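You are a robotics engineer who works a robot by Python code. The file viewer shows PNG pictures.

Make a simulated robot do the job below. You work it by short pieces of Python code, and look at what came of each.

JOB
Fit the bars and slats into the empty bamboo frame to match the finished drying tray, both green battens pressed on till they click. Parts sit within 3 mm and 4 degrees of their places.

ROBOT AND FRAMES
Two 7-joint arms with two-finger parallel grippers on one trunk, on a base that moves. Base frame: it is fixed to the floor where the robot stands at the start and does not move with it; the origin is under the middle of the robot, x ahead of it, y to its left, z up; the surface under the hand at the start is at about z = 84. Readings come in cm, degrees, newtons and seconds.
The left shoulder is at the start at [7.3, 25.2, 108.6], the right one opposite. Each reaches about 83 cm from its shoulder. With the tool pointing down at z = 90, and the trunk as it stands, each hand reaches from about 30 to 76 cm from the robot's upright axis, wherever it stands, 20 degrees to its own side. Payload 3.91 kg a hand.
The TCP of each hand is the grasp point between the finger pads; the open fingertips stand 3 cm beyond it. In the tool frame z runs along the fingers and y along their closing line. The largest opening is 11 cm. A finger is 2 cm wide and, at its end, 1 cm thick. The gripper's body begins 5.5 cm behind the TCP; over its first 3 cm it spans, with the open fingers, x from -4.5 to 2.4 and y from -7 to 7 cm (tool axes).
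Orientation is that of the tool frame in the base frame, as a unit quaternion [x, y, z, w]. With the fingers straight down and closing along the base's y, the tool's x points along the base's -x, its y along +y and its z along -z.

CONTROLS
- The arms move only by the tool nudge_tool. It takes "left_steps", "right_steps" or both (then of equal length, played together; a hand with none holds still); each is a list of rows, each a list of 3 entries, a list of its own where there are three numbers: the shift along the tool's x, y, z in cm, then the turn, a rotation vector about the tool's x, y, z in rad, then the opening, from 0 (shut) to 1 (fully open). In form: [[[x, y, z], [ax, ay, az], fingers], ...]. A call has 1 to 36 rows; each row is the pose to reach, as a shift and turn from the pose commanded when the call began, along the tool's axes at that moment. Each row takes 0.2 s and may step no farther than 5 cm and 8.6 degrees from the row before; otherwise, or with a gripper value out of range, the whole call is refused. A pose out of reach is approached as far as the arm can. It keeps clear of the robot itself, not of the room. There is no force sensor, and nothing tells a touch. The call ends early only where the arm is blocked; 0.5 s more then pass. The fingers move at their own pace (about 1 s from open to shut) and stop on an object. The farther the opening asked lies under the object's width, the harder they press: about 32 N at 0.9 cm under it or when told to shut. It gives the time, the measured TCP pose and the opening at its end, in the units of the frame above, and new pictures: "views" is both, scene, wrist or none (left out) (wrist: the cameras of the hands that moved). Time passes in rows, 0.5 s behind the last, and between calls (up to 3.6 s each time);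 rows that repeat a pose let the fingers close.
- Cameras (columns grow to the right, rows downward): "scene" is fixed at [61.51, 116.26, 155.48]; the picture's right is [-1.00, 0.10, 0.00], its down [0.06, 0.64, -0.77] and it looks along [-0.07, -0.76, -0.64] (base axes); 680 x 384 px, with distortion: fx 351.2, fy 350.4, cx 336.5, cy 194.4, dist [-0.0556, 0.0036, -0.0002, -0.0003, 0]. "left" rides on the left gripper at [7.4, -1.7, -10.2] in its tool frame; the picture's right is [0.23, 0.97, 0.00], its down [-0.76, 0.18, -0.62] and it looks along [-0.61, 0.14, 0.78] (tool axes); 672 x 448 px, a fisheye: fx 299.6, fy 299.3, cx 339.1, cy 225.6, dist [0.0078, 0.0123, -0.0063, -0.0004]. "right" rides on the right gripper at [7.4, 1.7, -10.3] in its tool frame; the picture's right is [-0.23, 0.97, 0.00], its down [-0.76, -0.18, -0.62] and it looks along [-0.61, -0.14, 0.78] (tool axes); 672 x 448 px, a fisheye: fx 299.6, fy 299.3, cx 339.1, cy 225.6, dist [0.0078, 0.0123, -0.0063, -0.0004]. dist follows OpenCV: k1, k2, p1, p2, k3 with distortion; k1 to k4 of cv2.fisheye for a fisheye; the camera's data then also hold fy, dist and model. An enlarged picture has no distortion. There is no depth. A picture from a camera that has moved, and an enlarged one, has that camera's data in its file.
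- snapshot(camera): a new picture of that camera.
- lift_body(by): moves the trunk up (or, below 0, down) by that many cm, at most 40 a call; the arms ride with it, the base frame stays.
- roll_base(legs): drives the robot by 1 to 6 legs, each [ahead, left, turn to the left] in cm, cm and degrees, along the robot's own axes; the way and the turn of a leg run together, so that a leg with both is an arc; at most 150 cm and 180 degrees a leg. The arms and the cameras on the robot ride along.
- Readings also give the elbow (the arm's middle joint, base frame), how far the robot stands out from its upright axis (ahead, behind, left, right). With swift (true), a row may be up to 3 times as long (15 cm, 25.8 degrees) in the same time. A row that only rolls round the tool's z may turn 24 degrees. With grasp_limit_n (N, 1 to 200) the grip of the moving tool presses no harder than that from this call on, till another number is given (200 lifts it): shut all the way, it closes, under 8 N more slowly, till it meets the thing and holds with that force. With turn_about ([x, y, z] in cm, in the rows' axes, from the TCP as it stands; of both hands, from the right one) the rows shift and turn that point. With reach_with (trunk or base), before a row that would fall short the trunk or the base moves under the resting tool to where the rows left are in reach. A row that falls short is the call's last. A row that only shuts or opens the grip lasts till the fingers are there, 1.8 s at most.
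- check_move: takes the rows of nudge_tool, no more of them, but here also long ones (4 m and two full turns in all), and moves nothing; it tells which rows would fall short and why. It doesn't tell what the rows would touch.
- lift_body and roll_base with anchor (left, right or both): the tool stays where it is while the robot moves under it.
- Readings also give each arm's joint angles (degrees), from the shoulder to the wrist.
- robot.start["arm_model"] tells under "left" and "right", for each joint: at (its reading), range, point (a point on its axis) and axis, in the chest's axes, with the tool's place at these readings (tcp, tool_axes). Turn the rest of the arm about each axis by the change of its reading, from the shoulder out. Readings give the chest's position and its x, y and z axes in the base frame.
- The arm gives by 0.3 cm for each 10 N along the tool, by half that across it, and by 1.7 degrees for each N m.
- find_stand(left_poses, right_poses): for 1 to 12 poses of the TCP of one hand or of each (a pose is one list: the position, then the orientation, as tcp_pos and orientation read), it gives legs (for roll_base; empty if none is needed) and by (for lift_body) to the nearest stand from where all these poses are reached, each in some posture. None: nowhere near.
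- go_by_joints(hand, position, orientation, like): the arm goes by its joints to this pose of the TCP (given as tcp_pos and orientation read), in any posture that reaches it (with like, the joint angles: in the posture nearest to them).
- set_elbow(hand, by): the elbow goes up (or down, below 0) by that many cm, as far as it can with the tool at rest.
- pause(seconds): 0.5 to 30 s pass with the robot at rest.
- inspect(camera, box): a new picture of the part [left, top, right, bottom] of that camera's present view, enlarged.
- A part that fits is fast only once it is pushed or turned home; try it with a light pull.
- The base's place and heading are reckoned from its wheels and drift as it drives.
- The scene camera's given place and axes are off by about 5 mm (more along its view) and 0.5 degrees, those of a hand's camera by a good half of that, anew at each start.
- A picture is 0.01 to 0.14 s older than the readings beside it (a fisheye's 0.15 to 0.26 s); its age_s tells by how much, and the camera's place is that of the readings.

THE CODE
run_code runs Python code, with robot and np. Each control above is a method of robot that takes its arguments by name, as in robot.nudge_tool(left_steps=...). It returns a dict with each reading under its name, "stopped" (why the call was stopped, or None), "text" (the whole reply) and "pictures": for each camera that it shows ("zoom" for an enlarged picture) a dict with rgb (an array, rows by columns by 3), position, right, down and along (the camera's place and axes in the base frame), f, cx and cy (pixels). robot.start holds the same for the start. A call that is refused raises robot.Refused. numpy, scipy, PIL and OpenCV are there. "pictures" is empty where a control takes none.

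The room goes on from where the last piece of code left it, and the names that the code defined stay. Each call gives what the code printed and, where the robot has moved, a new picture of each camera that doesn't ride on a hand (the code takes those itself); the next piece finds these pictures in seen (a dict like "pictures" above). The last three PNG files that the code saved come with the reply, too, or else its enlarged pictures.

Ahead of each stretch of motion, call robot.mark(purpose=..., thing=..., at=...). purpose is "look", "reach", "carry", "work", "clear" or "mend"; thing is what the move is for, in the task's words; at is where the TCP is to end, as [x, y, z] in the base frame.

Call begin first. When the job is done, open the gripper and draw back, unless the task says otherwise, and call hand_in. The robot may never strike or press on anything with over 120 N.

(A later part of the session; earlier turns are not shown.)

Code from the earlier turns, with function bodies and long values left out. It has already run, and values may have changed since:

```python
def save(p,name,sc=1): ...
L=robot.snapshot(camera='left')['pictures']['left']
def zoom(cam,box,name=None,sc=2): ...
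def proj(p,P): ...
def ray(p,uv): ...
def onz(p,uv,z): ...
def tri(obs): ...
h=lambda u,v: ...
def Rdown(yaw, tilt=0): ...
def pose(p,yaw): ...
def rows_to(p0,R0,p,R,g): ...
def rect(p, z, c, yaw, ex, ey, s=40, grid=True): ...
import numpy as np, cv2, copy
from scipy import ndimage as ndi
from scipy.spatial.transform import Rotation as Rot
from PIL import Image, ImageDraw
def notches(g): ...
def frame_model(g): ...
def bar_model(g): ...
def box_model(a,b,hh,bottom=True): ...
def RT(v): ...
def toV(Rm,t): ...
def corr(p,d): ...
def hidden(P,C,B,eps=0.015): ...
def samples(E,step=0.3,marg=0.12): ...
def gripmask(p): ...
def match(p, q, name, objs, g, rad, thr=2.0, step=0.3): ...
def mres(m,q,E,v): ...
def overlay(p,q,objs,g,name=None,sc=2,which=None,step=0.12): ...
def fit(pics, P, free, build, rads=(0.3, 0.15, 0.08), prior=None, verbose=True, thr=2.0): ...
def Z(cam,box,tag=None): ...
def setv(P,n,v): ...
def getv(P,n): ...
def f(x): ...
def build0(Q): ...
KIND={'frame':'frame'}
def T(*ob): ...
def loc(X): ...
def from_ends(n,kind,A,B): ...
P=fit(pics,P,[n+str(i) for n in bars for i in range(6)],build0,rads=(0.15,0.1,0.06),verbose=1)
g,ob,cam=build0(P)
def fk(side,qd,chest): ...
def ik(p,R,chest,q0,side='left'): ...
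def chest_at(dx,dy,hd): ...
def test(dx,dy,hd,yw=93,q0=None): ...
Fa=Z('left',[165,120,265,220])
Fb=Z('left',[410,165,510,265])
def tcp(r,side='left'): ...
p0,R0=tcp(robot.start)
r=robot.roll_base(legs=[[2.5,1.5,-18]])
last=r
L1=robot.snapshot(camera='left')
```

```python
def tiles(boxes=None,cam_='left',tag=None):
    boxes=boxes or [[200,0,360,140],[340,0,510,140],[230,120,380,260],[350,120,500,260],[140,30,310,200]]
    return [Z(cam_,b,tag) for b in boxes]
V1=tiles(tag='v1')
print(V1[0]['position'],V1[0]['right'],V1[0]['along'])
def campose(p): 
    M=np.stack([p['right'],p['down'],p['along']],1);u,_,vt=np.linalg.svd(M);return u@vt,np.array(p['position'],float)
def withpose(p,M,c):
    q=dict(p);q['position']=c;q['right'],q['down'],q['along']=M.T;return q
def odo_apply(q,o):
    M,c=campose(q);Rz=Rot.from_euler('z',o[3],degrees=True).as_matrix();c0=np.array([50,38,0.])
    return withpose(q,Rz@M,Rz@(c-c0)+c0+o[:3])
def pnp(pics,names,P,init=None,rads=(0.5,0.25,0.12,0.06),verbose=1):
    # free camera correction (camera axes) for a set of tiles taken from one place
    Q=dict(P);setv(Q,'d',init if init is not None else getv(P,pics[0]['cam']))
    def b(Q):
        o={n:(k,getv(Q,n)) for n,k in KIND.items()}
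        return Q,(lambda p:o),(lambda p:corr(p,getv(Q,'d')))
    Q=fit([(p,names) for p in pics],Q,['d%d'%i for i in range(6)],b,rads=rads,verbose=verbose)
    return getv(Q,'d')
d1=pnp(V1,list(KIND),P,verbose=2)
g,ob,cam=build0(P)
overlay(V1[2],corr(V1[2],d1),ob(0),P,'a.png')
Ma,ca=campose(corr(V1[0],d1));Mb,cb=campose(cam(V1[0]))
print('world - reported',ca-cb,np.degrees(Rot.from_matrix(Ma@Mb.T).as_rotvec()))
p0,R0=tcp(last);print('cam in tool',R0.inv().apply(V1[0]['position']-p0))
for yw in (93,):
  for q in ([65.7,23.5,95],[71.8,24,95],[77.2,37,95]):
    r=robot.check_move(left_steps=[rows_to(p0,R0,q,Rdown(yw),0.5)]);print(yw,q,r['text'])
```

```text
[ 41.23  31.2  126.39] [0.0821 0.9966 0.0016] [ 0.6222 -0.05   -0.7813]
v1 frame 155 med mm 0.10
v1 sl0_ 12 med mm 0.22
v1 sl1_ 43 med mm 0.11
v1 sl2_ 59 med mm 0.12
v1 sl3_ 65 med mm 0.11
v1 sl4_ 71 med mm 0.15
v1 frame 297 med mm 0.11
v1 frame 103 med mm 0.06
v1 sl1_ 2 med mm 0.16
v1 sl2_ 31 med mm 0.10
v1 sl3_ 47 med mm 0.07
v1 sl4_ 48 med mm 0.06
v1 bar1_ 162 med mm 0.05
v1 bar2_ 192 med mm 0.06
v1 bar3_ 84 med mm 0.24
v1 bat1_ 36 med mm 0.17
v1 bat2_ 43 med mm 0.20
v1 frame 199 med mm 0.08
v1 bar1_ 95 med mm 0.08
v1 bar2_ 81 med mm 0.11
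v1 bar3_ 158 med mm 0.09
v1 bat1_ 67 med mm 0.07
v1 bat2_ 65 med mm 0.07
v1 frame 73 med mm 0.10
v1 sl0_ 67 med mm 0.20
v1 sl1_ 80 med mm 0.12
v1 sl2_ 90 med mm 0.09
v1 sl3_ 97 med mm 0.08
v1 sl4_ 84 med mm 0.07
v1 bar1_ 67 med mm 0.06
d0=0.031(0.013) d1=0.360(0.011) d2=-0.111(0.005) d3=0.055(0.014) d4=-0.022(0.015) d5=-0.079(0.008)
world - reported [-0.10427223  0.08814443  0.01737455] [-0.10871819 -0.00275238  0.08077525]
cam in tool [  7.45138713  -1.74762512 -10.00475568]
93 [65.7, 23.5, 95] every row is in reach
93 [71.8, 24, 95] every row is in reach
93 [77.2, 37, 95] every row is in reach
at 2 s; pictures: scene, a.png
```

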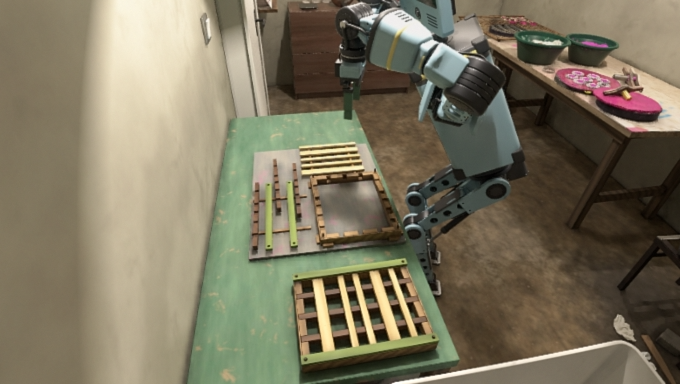

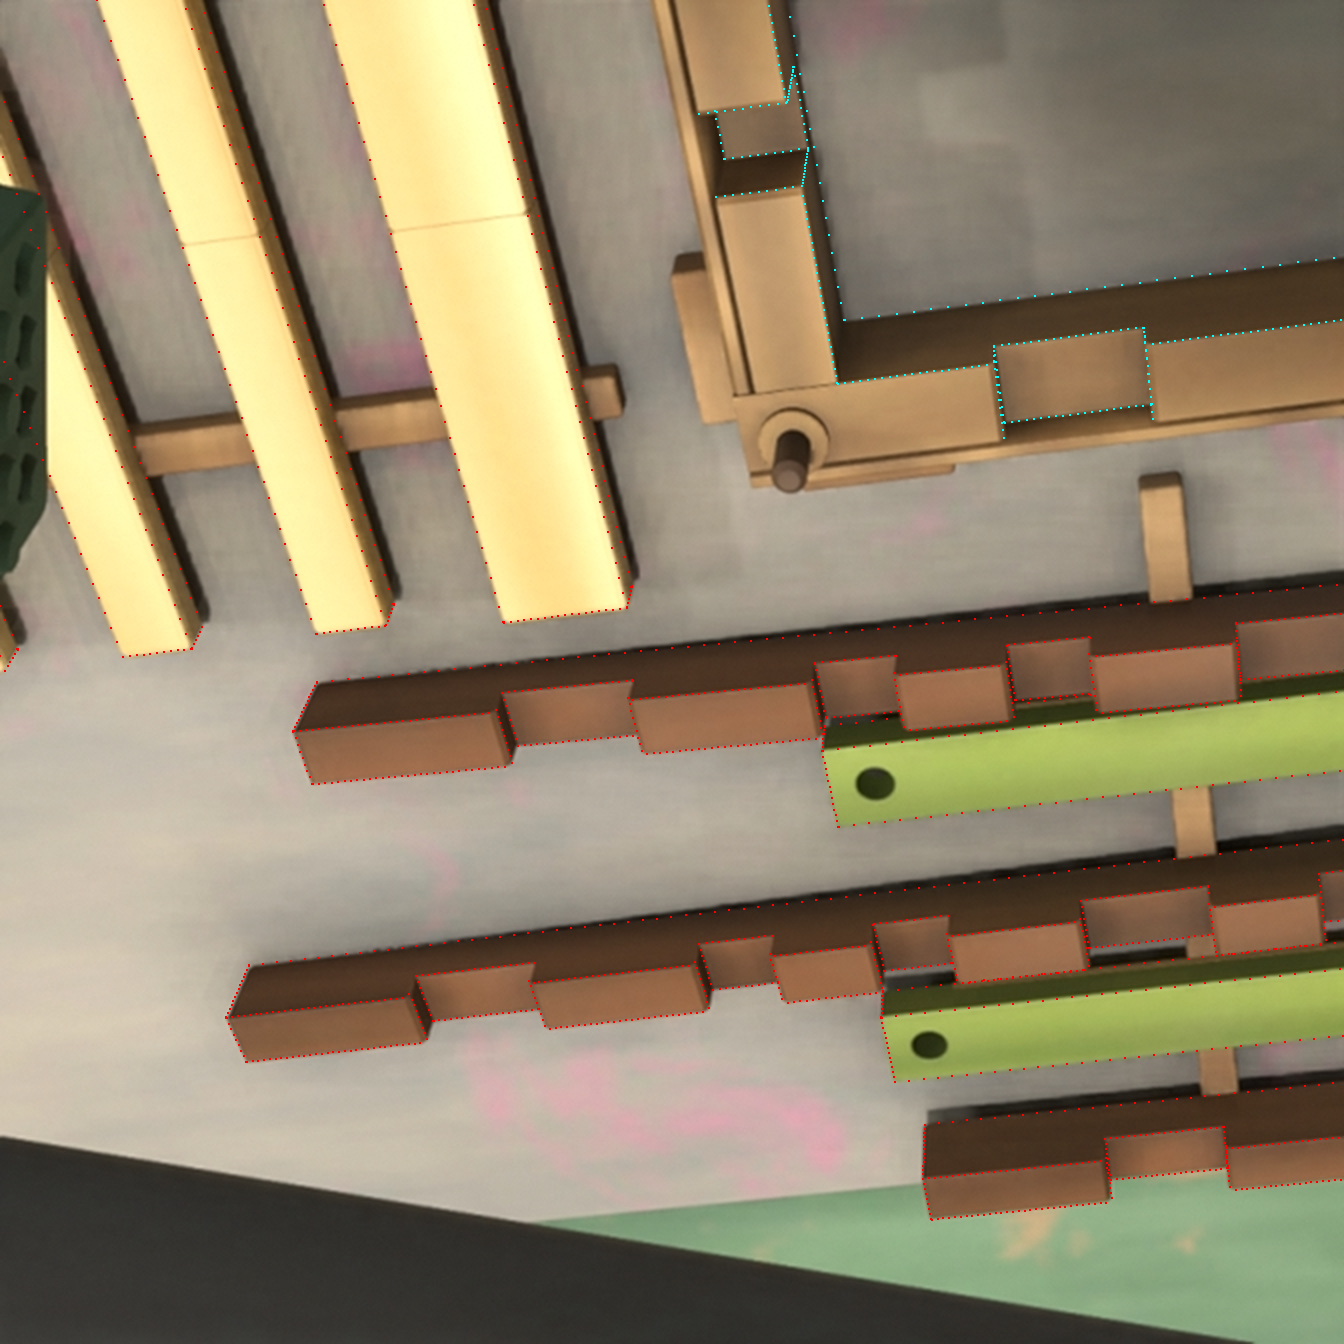

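```python
from scipy.spatial.transform import Slerp
cmd={'p':tcp(last)[0].copy(),'R':tcp(last)[1],'g':1.0}
LOG=[]
def plan(vias,g=None,vmax=4.2,wmax=8.0,rad=3.0,gspan=(0,1),nmin=2,ease=True):
    # vias: list of (p,R) in commanded frame; corners rounded
    pts=[cmd['p']]+[np.array(v[0],float) for v in vias];Rs=[cmd['R']]+[v[1] for v in vias]
    n=len(pts)-1;K=200
    seg=np.array([max(np.linalg.norm(pts[i+1]-pts[i]),1e-3) for i in range(n)])
    us=np.linspace(0,n,n*K+1);Pp=np.stack([np.interp(us,np.arange(n+1),np.array(pts)[:,k]) for k in range(3)],1)
    for i in range(1,n):
        rr=min(rad,0.5*seg[i-1],0.5*seg[i]);a=rr/seg[i-1];b=rr/seg[i]
        A=pts[i]+(pts[i-1]-pts[i])*a;B=pts[i]+(pts[i+1]-pts[i])*b
        m=(us>i-a)&(us<i+b);t=np.where(us[m]<i,0.5*(us[m]-(i-a))/a,0.5+0.5*(us[m]-i)/b)[:,None]
        Pp[m]=(1-t)**2*A+2*t*(1-t)*pts[i]+t*t*B
    RR=Slerp(np.arange(n+1),Rot.concatenate(Rs))(us)
    dc=np.maximum(np.linalg.norm(np.diff(Pp,axis=0),axis=1)/vmax,np.degrees((RR[:-1].inv()*RR[1:]).magnitude())/wmax)+1e-9
    C=np.r_[0,np.cumsum(dc)];tot=C[-1]
    if ease:
        N=max(nmin,int(np.ceil(tot+2)));v=np.minimum(1,np.minimum((np.arange(N)+0.7)/2.2,(N-np.arange(N)-0.4)/2.6))
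        while v.sum()<tot: N+=1;v=np.minimum(1,np.minimum((np.arange(N)+0.7)/2.2,(N-np.arange(N)-0.4)/2.6))
    else: N=max(nmin,int(np.ceil(tot)));v=np.ones(N)
    s=np.cumsum(v)/v.sum();uu=np.clip(np.interp(s*tot,C,us),0,n);uu[-1]=n
    SL=Slerp(np.arange(n+1),Rot.concatenate(Rs));out=[]
    for k,u in enumerate(uu):
        f=np.clip(((k+1)/N-gspan[0])/(gspan[1]-gspan[0]),0,1)
        out.append((np.array([np.interp(u,us,Pp[:,j]) for j in range(3)]),SL(u),cmd['g'] if g is None else float(cmd['g']+(g-cmd['g'])*f)))
    return out
def run(seq,views='none',**kw):
    global last
    rows=[rows_to(cmd['p'],cmd['R'],p,R,float(g)) for p,R,g in seq]
    r=robot.nudge_tool(left_steps=rows,views=views,**kw);last=r
    cmd.update(p=np.array(seq[-1][0],float),R=seq[-1][1],g=seq[-1][2])
    p,R=tcp(r)
    print('rows',len(rows),'stopped',r['stopped'],'| t',r['clock'],'tcp',p,'err',(p-cmd['p']).round(2),np.degrees((R*cmd['R'].inv()).as_rotvec()).round(2),'w',r['left_gripper_width'],'q',r['left_joint angles'],'chest',r['chest position'])
    if r['stopped']: print(r['text'])
    return r
def partR(v): return Rot.from_matrix(RT(v)[0])
def grasp_pose(v,off,depth,yaw):
    Rp=partR(v);return np.array(v[:3])+Rp.apply(np.array(off)+[0,0,3-depth]),Rp*Rdown(yaw)
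def fpose(x,y,z=0):
    v=getv(P,'frame');Rm,t=RT(v);return np.r_[Rm@np.array([x,y,z])+t,v[3:]]
seq=[]
for b,x in (('bar1_',-5.2),('bar2_',0),('bar3_',5.2)):
    for v in (getv(P,b),fpose(x,0)):
        p,R=grasp_pose(v,[0,-5.3,0],1.3,90);seq+=[(p+[0,0,5],R),(p,R),(p+[0,0,5],R)]
for b,y in (('sl4_',5.5),('sl0_',9.7),('sl1_',-8.3)):
    for v in (getv(P,b),fpose(0,y)):
        p,R=grasp_pose(v,[-2.6,0,0],0.7,0);seq+=[(p+[0,0,5],R),(p,R),(p+[0,0,5],R)]
print(robot.check_move(left_steps=[rows_to(cmd['p'],cmd['R'],p,R,0.2) for p,R in seq[:18]])['text'])
print(robot.check_move(left_steps=[rows_to(cmd['p'],cmd['R'],p,R,0.2) for p,R in seq[12:]])['text'])
```

```text
every row is in reach
every row is in reach
at 2 s; pictures: scene
```

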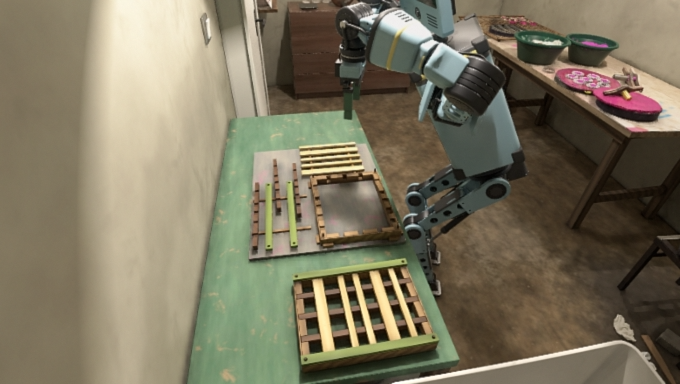

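```python
p,R=grasp_pose(getv(P,'bar1_'),[0,-5.3,0],1.3,90)
robot.mark(purpose='reach',thing='first bar',at=list(map(float,p)))
r=run(plan([(p+[0,0,9],R),(p+[0,0,3.5],R)],g=0.21,gspan=(0,0.7),rad=5))
def snap(name='a.png',sc=2):
    s=robot.snapshot(camera='left')['pictures']['left'];s['cam']='left';save(s,name,sc);return s
s=snap()
p0,R0=tcp(last);print('cam in tool',R0.inv().apply(s['position']-p0))
```

```text
rows 18 stopped None | t 5.8 tcp [65.6  24.11 92.6 ] err [-0.04 -0.17  0.02] [ 0.07 -0.37 -0.24] w 2.31 q [-12.5, 135.4, 22.0, 93.3, 121.5, -63.2, 132.1] chest [8.11, -0.6, 109.67]
cam in tool [ 7.34984145 -1.79359526 -9.96957606]
at 6 s; pictures: scene, a.png
```

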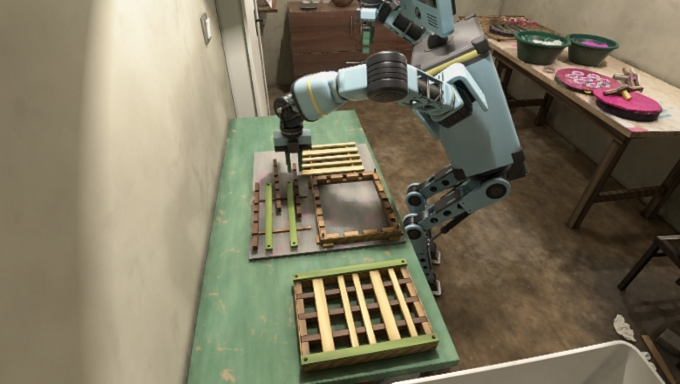

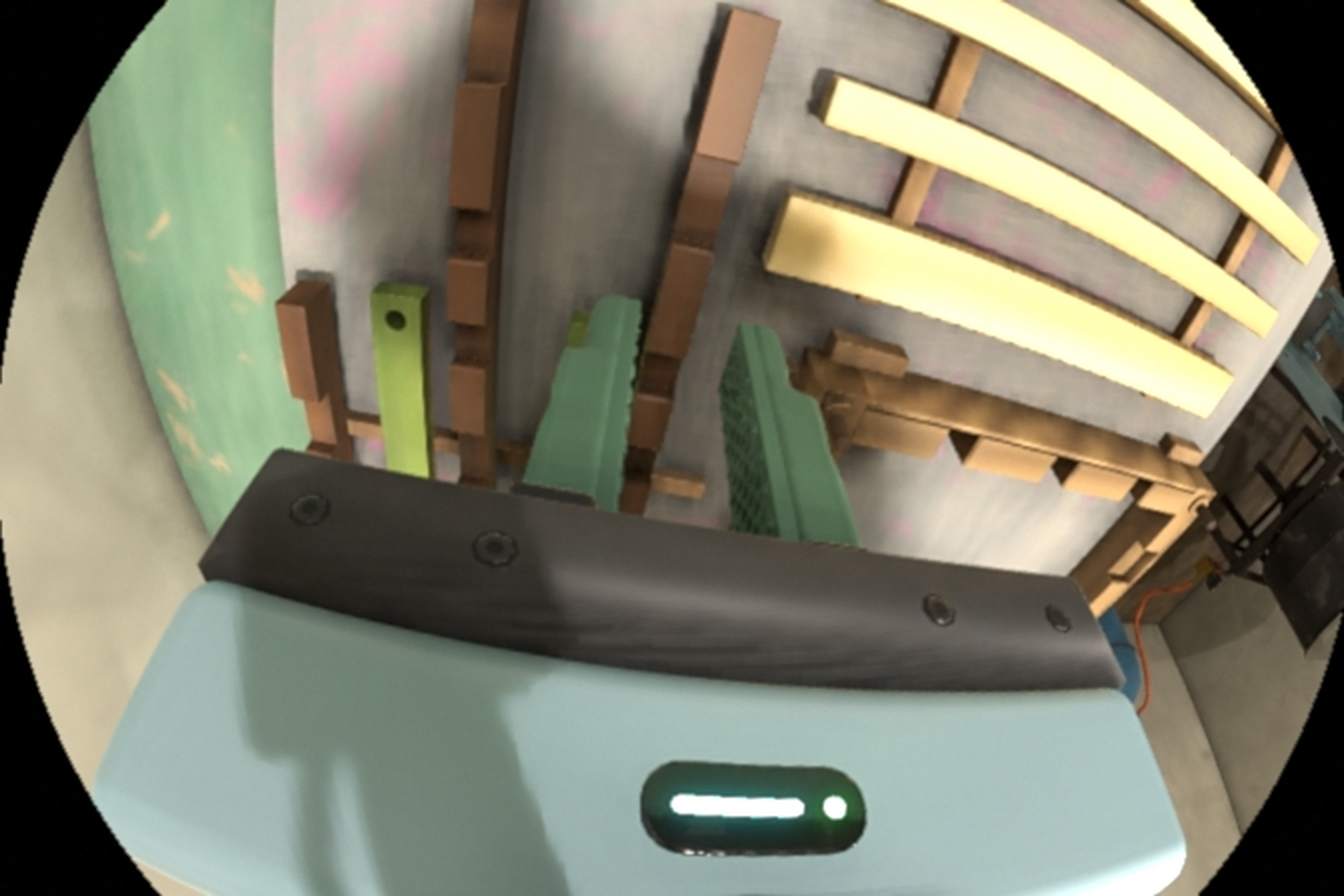

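```python
BODY=np.array([(0,280),(95,280),(104,232),(118,212),(152,215),(200,228),(300,245),(400,264),(480,276),(542,283),(566,340),(672,340),(672,448),(0,448)],np.float32)
_bm=np.zeros((448,672),np.uint8);cv2.fillPoly(_bm,[BODY.astype(np.int32)],1)
FISH={k:L[k] for k in ('f','fy','cx','cy','dist','model')}
FISH.update(position=np.zeros(3),right=np.array([1.,0,0]),down=np.array([0,1.,0]),along=np.array([0,0,1.]))
def gripmask(p):
    if 'mask' in p: return p['mask']
    a=cv2.GaussianBlur(p['rgb'],(0,0),1.2).astype(int);r,g,b=a[...,0],a[...,1],a[...,2]
    m=((g>r*1.13+2)&(b>r*0.85))
    if p.get('cam')=='scene': m=((g>r*1.13+2)&(b>r*0.85)&(g<110))|(b>r+10)
    m=ndi.binary_opening(m,iterations=2);m=ndi.binary_dilation(m,iterations=6)
    if p.get('cam')=='left':
        Hh,Ww=m.shape;U,V=np.meshgrid(np.arange(Ww),np.arange(Hh))
        uv=proj(FISH,np.stack([(U.ravel()-p['cx'])/p['f'],(V.ravel()-p['cy'])/p['f'],np.ones(U.size)],1))
        out=(uv[:,0]<1)|(uv[:,0]>670)|(uv[:,1]<1)|(uv[:,1]>446)|(np.hypot(uv[:,0]-339,uv[:,1]-225)>332)
        m|=(out|(_bm[np.clip(uv[:,1],0,447).astype(int),np.clip(uv[:,0],0,671).astype(int)]>0)).reshape(m.shape)
    p['mask']=m;return m
V2=tiles([[130,0,310,240],[290,0,450,160],[280,100,440,260],[400,0,600,170],[400,140,610,310]],tag='v2')
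d2=pnp(V2,list(KIND),P,init=d1,verbose=2)
g,ob,cam=build0(P)
overlay(V2[2],corr(V2[2],d2),ob(0),P,'a.png');overlay(V2[0],corr(V2[0],d2),ob(0),P,'b.png')
OBS=[]
def addobs(pic,d,r):
    OBS.append(dict(true=campose(corr(pic,d)),rep=campose(pic),tcp=tcp(r),cmd=(cmd['p'].copy(),cmd['R']),q=r['left_joint angles']))
addobs(V2[0],d2,last)
Ma,ca=campose(corr(V2[0],d2));Mb,cb=campose(cam(V2[0]))
print('world - reported',ca-cb,np.degrees(Rot.from_matrix(Ma@Mb.T).as_rotvec()))
Mr,cr=campose(V2[0]);print('cam axes in tool',(R0.inv().as_matrix()@Mr).T.round(4))
print('start',(tcp(robot.start)[1].inv().as_matrix()@campose(L)[0]).T.round(4))
```

```text
v2 bar1_ 39 med mm 0.13
v2 bar2_ 126 med mm 0.12
v2 bar3_ 42 med mm 0.12
v2 bat1_ 5 med mm 0.19
v2 bat2_ 42 med mm 0.20
v2 sl2_ 1 med mm 0.54
v2 sl3_ 23 med mm 0.24
v2 sl4_ 41 med mm 0.15
v2 bar1_ 67 med mm 0.19
v2 bat1_ 3 med mm 0.23
v2 frame 7 med mm 0.06
v2 sl4_ 26 med mm 0.11
v2 bar1_ 79 med mm 0.09
v2 bat1_ 7 med mm 0.16
v2 sl1_ 12 med mm 0.85
v2 sl2_ 53 med mm 0.32
v2 sl3_ 96 med mm 0.24
v2 sl4_ 56 med mm 0.07
v2 frame 142 med mm 0.15
v2 sl3_ 29 med mm 0.20
v2 sl4_ 81 med mm 0.18
d0=0.010(0.009) d1=0.590(0.015) d2=0.039(0.006) d3=0.092(0.044) d4=0.124(0.021) d5=0.096(0.017)
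world - reported [-0.1010777   0.1383831   0.04923944] [-0.05615772  0.10162315  0.03922784]
cam axes in tool [[ 2.268e-01  9.739e-01  8.000e-04]
 [-7.607e-01  1.776e-01 -6.244e-01]
 [-6.082e-01  1.410e-01  7.811e-01]]
start [[ 2.282e-01  9.736e-01  4.000e-04]
 [-7.607e-01  1.786e-01 -6.240e-01]
 [-6.076e-01  1.421e-01  7.814e-01]]
at 6 s; pictures: a.png, b.png
```

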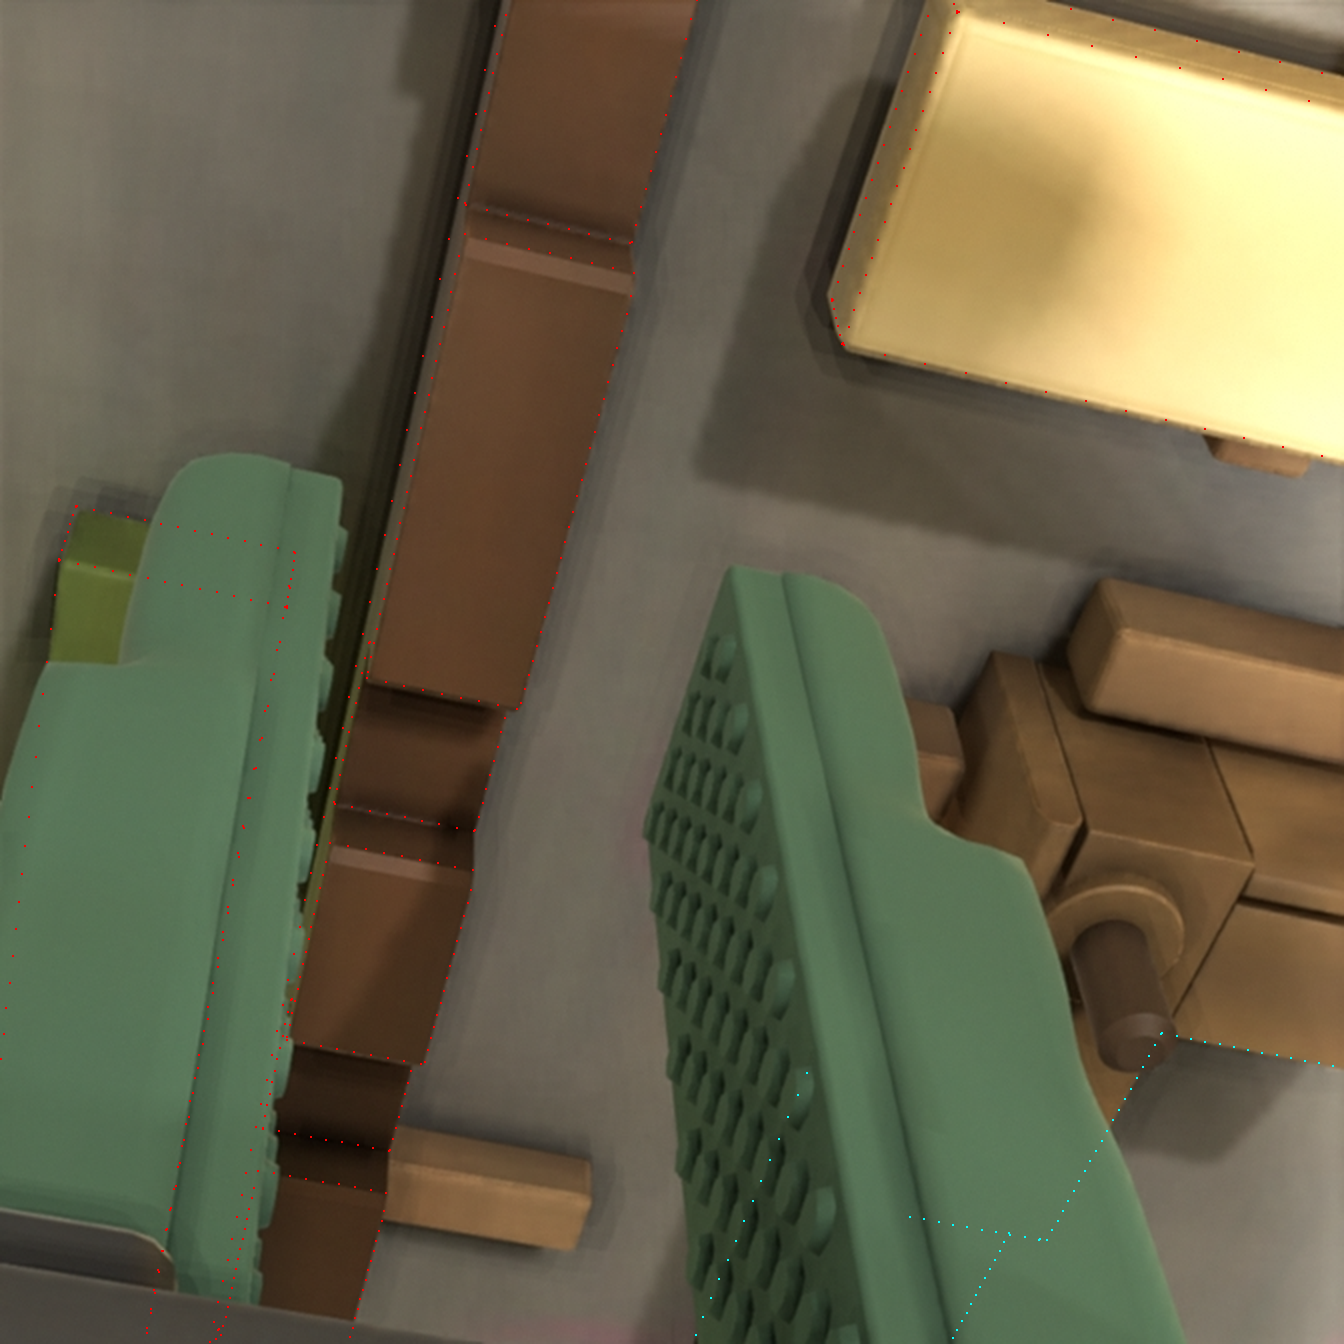

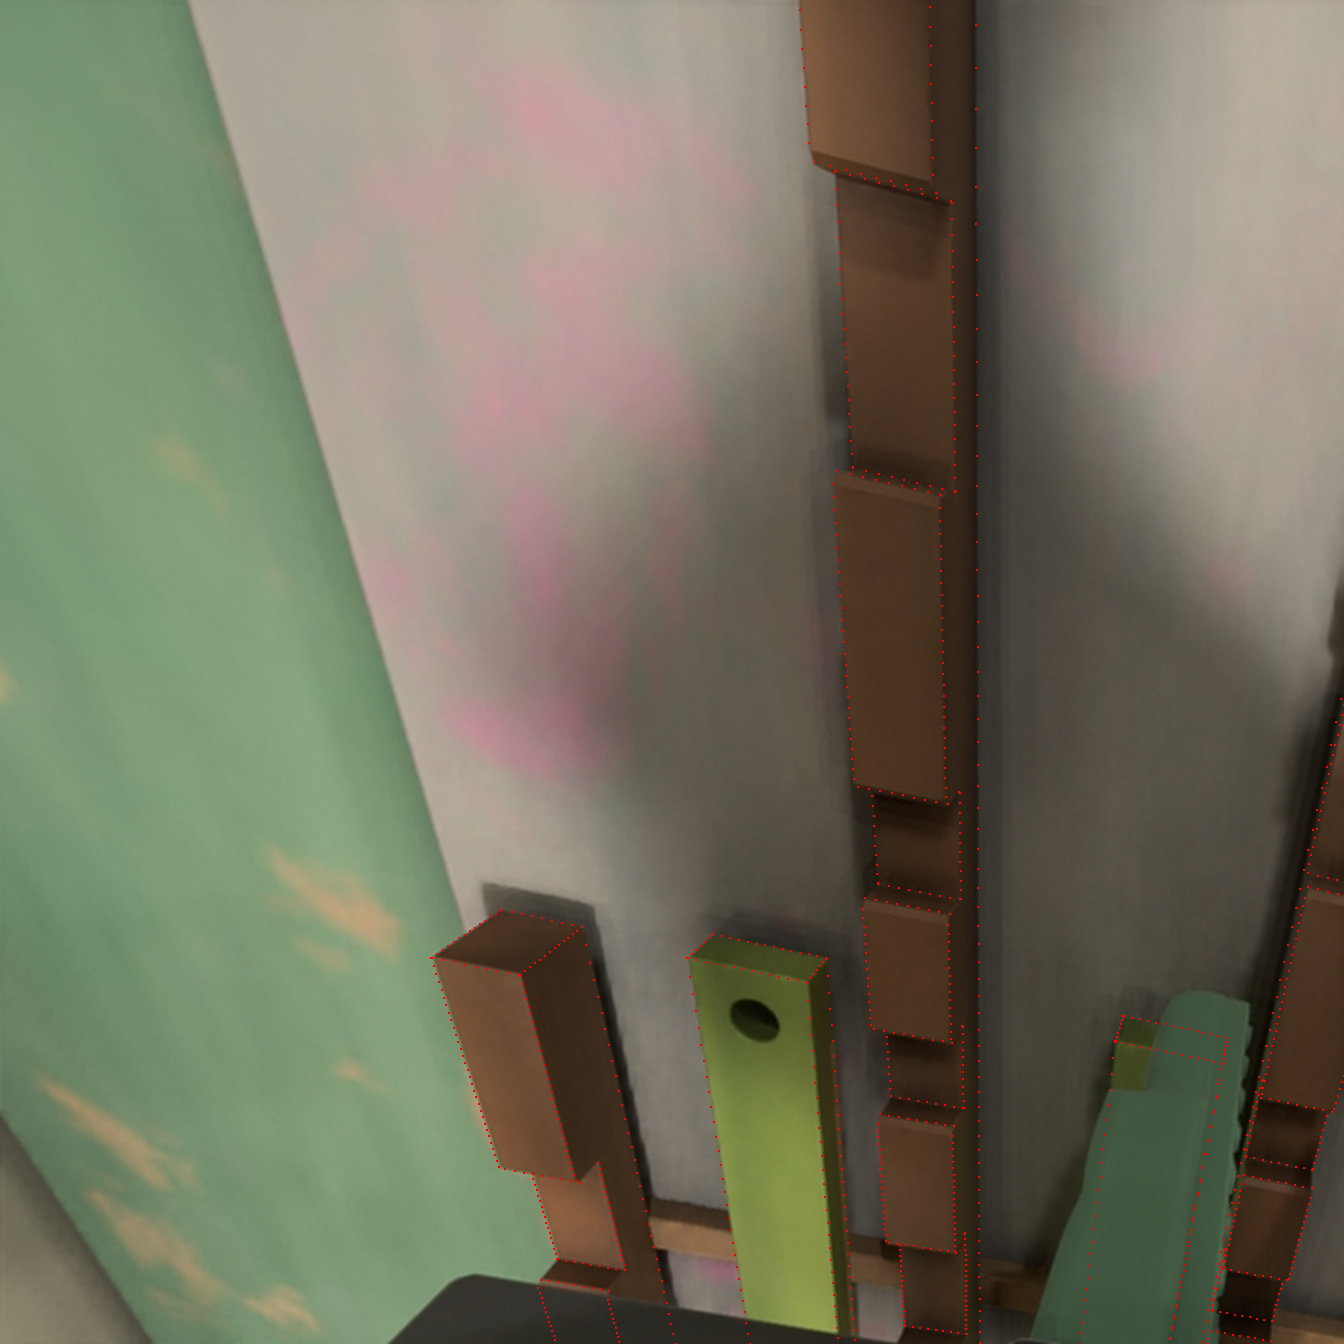

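```python
Mn=np.array([[.2275,.9738,.0006],[-.7607,.1781,-.6242],[-.6079,.1415,.7812]]).T;u,_,vt=np.linalg.svd(Mn);Mn=u@vt
cn=np.array([7.39,-1.77,-9.98])
HE=[Mn@Rot.from_rotvec(np.radians([0.07,0.01,0.03])).as_matrix(),cn+Mn@np.array([-0.03,0.44,-0.03])]
def tool_from_cam(M,c):
    Rt=M@HE[0].T;return c-Rt@HE[1],Rot.from_matrix(Rt)
def offset(pic,d):
    pw,Rw=tool_from_cam(*campose(corr(pic,d)))
    o=(pw-cmd['p'],Rw*cmd['R'].inv());print('tool world',pw.round(2),'offset',o[0].round(2),np.degrees(o[1].as_rotvec()).round(2));return o
def tocmd(p,R,o): return p-o[0],o[1].inv()*R
off=offset(V2[0],d2)
pg,Rg=tocmd(*grasp_pose(getv(P,'bar1_'),[0,-5.3,0],1.3,90),off)
seq=plan([(pg,Rg)],vmax=2.0)
r=run(seq+[(pg,Rg,0.21),(pg,Rg,0.0),(pg,Rg,0.0)])
s=snap()
```

```text
tool world [65.52 24.29 92.64] offset [-0.11  0.    0.06] [ 0.02 -0.26 -0.26]
rows 7 stopped None | t 7.6 tcp [65.93 24.22 89.13] err [ 0.18 -0.06  0.11] [ 0.16 -0.24  0.08] w 1.12 q [-17.1, 135.7, 21.9, 92.7, 120.5, -59.6, 133.0] chest [8.11, -0.59, 109.67]
at 8 s; pictures: scene, a.png
```

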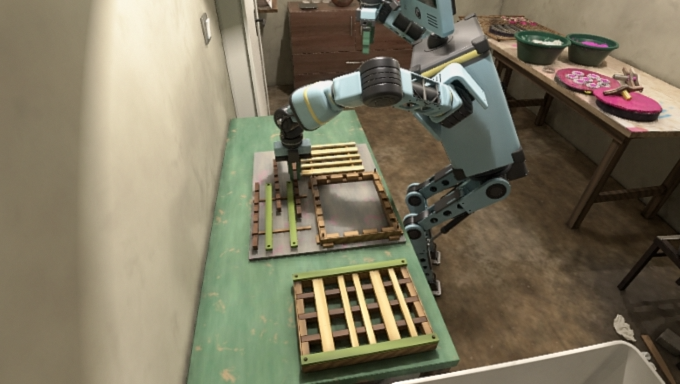

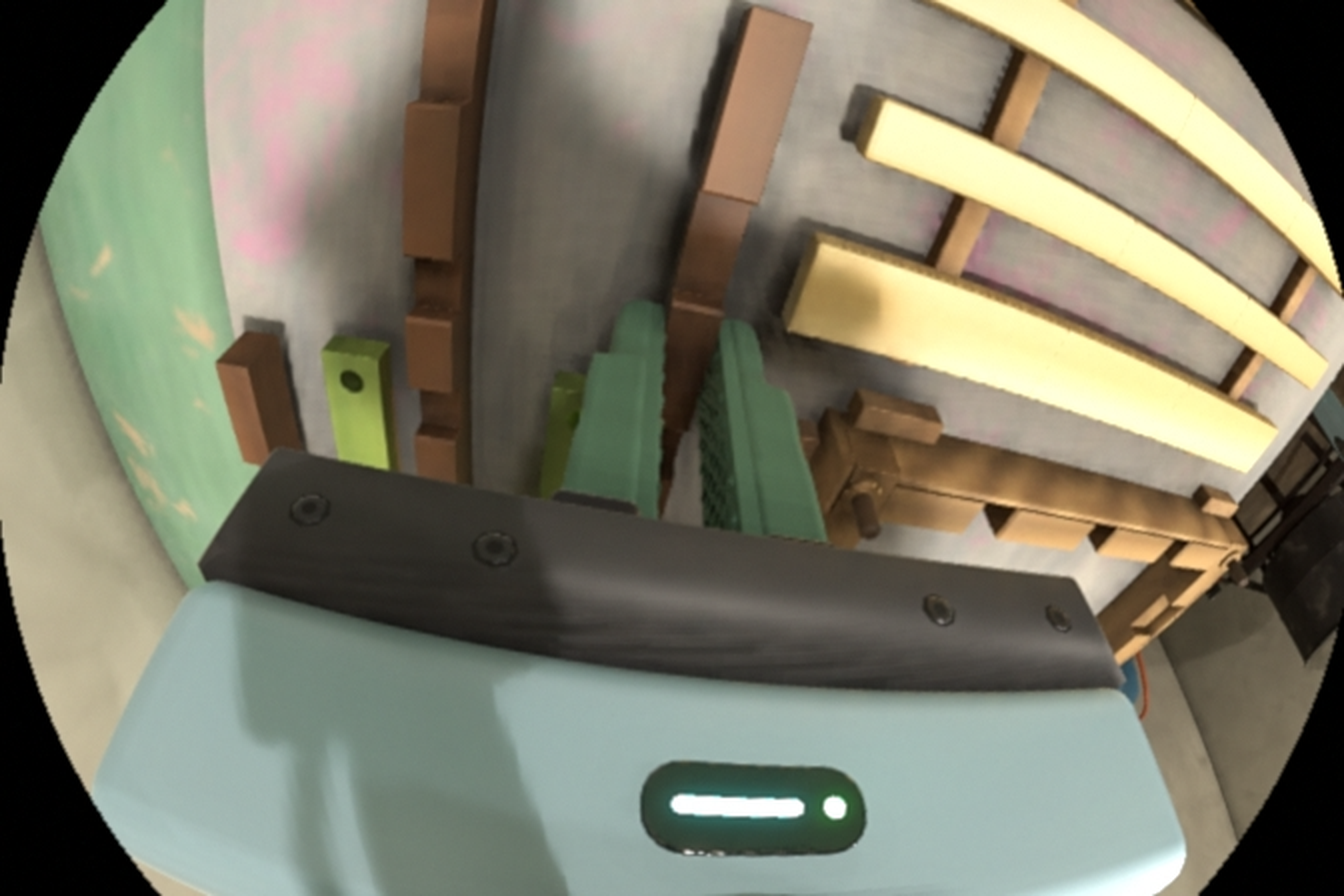

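```python
tgt=fpose(-5.2,0)
pp,Rp=tocmd(*grasp_pose(tgt,[0,-5.3,0],1.3,90),off)
robot.mark(purpose='carry',thing='first bar',at=list(map(float,pp)))
up=cmd['p'].copy();up[2]=95.6
r=run(plan([(up,cmd['R']),(pp+[0,0,6.2],Rp),(pp+[0,0,2.6],Rp)],vmax=3.5,rad=2.5))
s=snap()
Sx=Z('scene',[305,165,410,255]);save(Sx,'b.png',2)
```

```text
rows 12 stopped None | t 10.5 tcp [44.34 33.32 92.25] err [-0.03 -0.1   0.17] [ 0.27 -0.49 -0.13] w 1.12 q [51.5, 120.9, -32.8, 137.2, 104.5, -63.5, 140.4] chest [8.09, -0.59, 109.66]
at 10 s; pictures: scene, a.png, b.png
```

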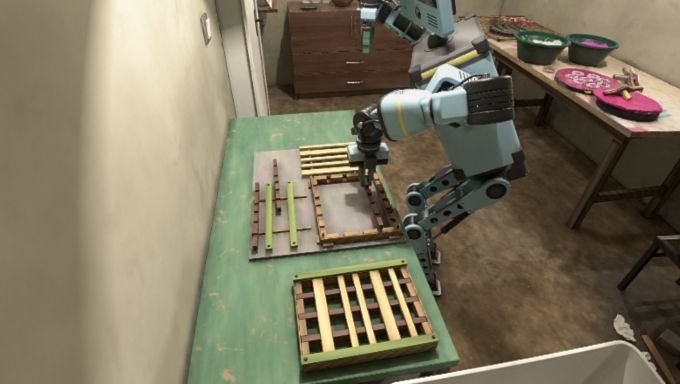

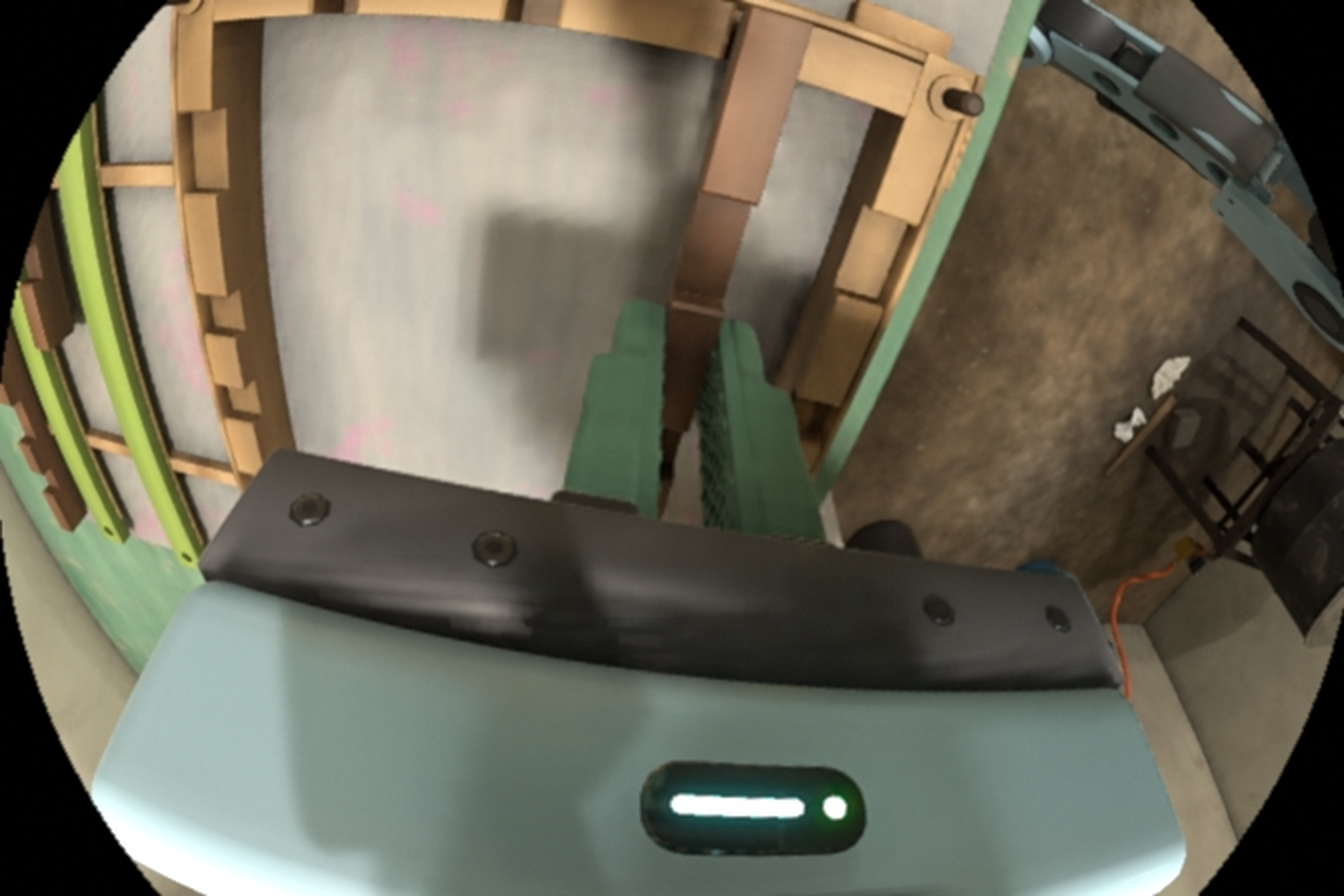

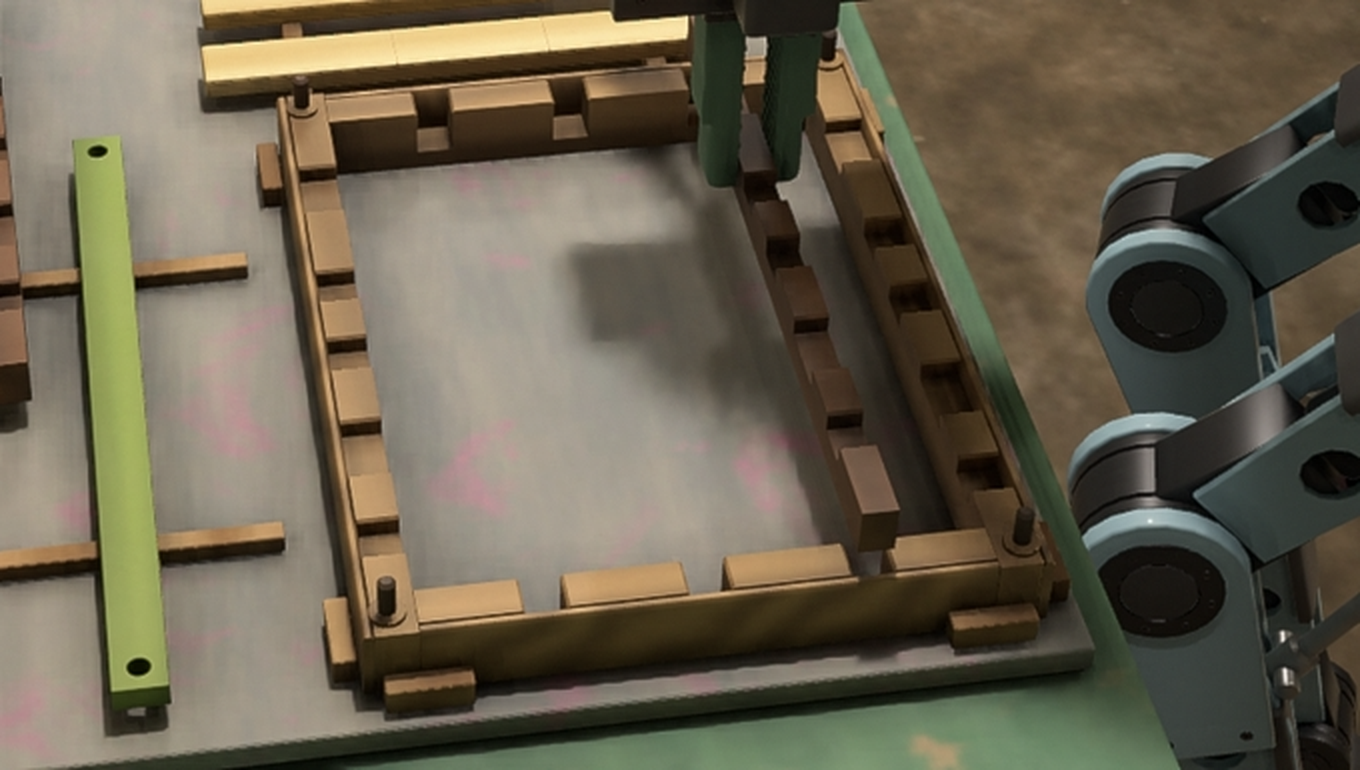

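```python
WB=[[75,0,215,130],[75,110,215,250],[200,0,340,110],[310,0,440,120],[300,90,430,230],[380,10,500,140],[370,110,490,240]]
SB=[[305,168,368,206],[345,168,408,206],[305,205,370,248],[347,195,410,232],[347,212,410,250]]
def inframe(v):
    Rf,tf=RT(getv(P,'frame'));Rm,t=RT(v);return toV(Rf.T@Rm,Rf.T@(t-tf))
def guess_d(pic,o):
    # camera correction predicted from commanded pose + offset
    Rt=(o[1]*cmd['R']).as_matrix();M=Rt@HE[0];c=cmd['p']+o[0]+Rt@HE[1];Mr,cr=campose(pic)
    return np.r_[Mr.T@(c-cr),np.degrees(Rot.from_matrix(Mr.T@M).as_rotvec())]
def rep_d(pic,odo=np.array([-0.1,0.11,0.03])):
    Mr,cr=campose(pic);return np.array([-0.03,0.44,-0.03,0.07,0.01,0.03])+np.r_[Mr.T@odo,0,0,0]
def measure(held,inhand,statics,wb=WB,sb=SB,show=True,rads=(0.3,0.15,0.08,0.05),pics=None):
    global P
    V,S=pics or (tiles(wb,tag='w'),tiles(sb,'scene','s'))
    d=rep_d(V[0])
    def hand_v(d):
        pw,Rw=tool_from_cam(*campose(corr(V[0],d)));return toV((Rw*inhand[1]).as_matrix(),pw+Rw.apply(inhand[0]))
    if held: setv(P,held,hand_v(d))
    d=pnp(V,statics,P,init=d,rads=(0.35,0.2,0.1),verbose=0)
    if held: setv(P,held,hand_v(d))
    Q=dict(P);setv(Q,'d',d)
    def b(Q):
        o={n:(k,getv(Q,n)) for n,k in KIND.items()}
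        return Q,(lambda p:o),(lambda p:corr(p,getv(Q,'d' if p['cam']=='left' else 'scene')))
    fr=['d%d'%i for i in range(6)]+['frame0','frame1','frame5'];pr={k:(Q[k],0.1) for k in fr[6:]}
    if held: 
        fr+=[held+str(i) for i in range(6)];pr.update({held+str(i):(Q[held+str(i)],0.3 if i<3 else 0.7) for i in range(6)})
    Q=fit([(p,statics+([held] if held else [])) for p in V+S],Q,fr,b,rads=rads,prior=pr,verbose=1)
    d=getv(Q,'d');P={k:v for k,v in Q.items() if k in P}
    addobs(V[0],d,last);o=offset(V[0],d)
    out=dict(V=V,S=S,d=d,off=o)
    if held:
        pw,Rw=tool_from_cam(*campose(corr(V[0],d)));v=getv(P,held)
        out['inhand']=(Rw.inv().apply(v[:3]-pw),Rw.inv()*partR(v))
        print('in frame',inframe(v).round(2),'| in hand',out['inhand'][0].round(2),'change',np.degrees((out['inhand'][1]*inhand[1].inv()).as_rotvec()).round(2))
    return out
def show(m,wi,si):
    g,ob,cam=build0(P);k=0
    for i in wi: overlay(m['V'][i],corr(m['V'][i],m['d']),ob(0),P,'abc'[k]+'.png');k+=1
    for i in si: overlay(m['S'][i],cam(m['S'][i]),ob(0),P,'abc'[k]+'.png');k+=1
def nominal_inhand(offv,depth,yaw):
    R=Rdown(yaw);return (-R.inv().apply(np.array(offv)+[0,0,3-depth]),R.inv())
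ih=nominal_inhand([0,-5.3,0],1.3,90);print(ih[0])
m=measure('bar1_',ih,['frame'])
show(m,[3],[3,4])
```

```text
[-5.30000000e+00  1.17683641e-15  1.70000000e+00]
d0=-0.115(0.015) d1=0.565(0.014) d2=-0.013(0.010) d3=0.092(0.052) d4=0.136(0.037) d5=0.066(0.027) frame0=49.174(0.003) frame1=38.982(0.004) frame5=2.968(0.015) bar1_0=43.959(0.005) bar1_1=38.766(0.008) bar1_2=90.493(0.012) bar1_3=-0.246(0.074) bar1_4=-0.391(0.228) bar1_5=2.989(0.028)
tool world [44.24 33.53 92.34] offset [-0.12  0.1   0.26] [-0.02 -0.21 -0.17]
in frame [-5.22  0.05  2.66 -0.25 -0.39  0.02] | in hand [-5.25  0.01  1.84] change [0.45 0.2  0.05]
at 10 s; pictures: a.png, b.png, c.png
```

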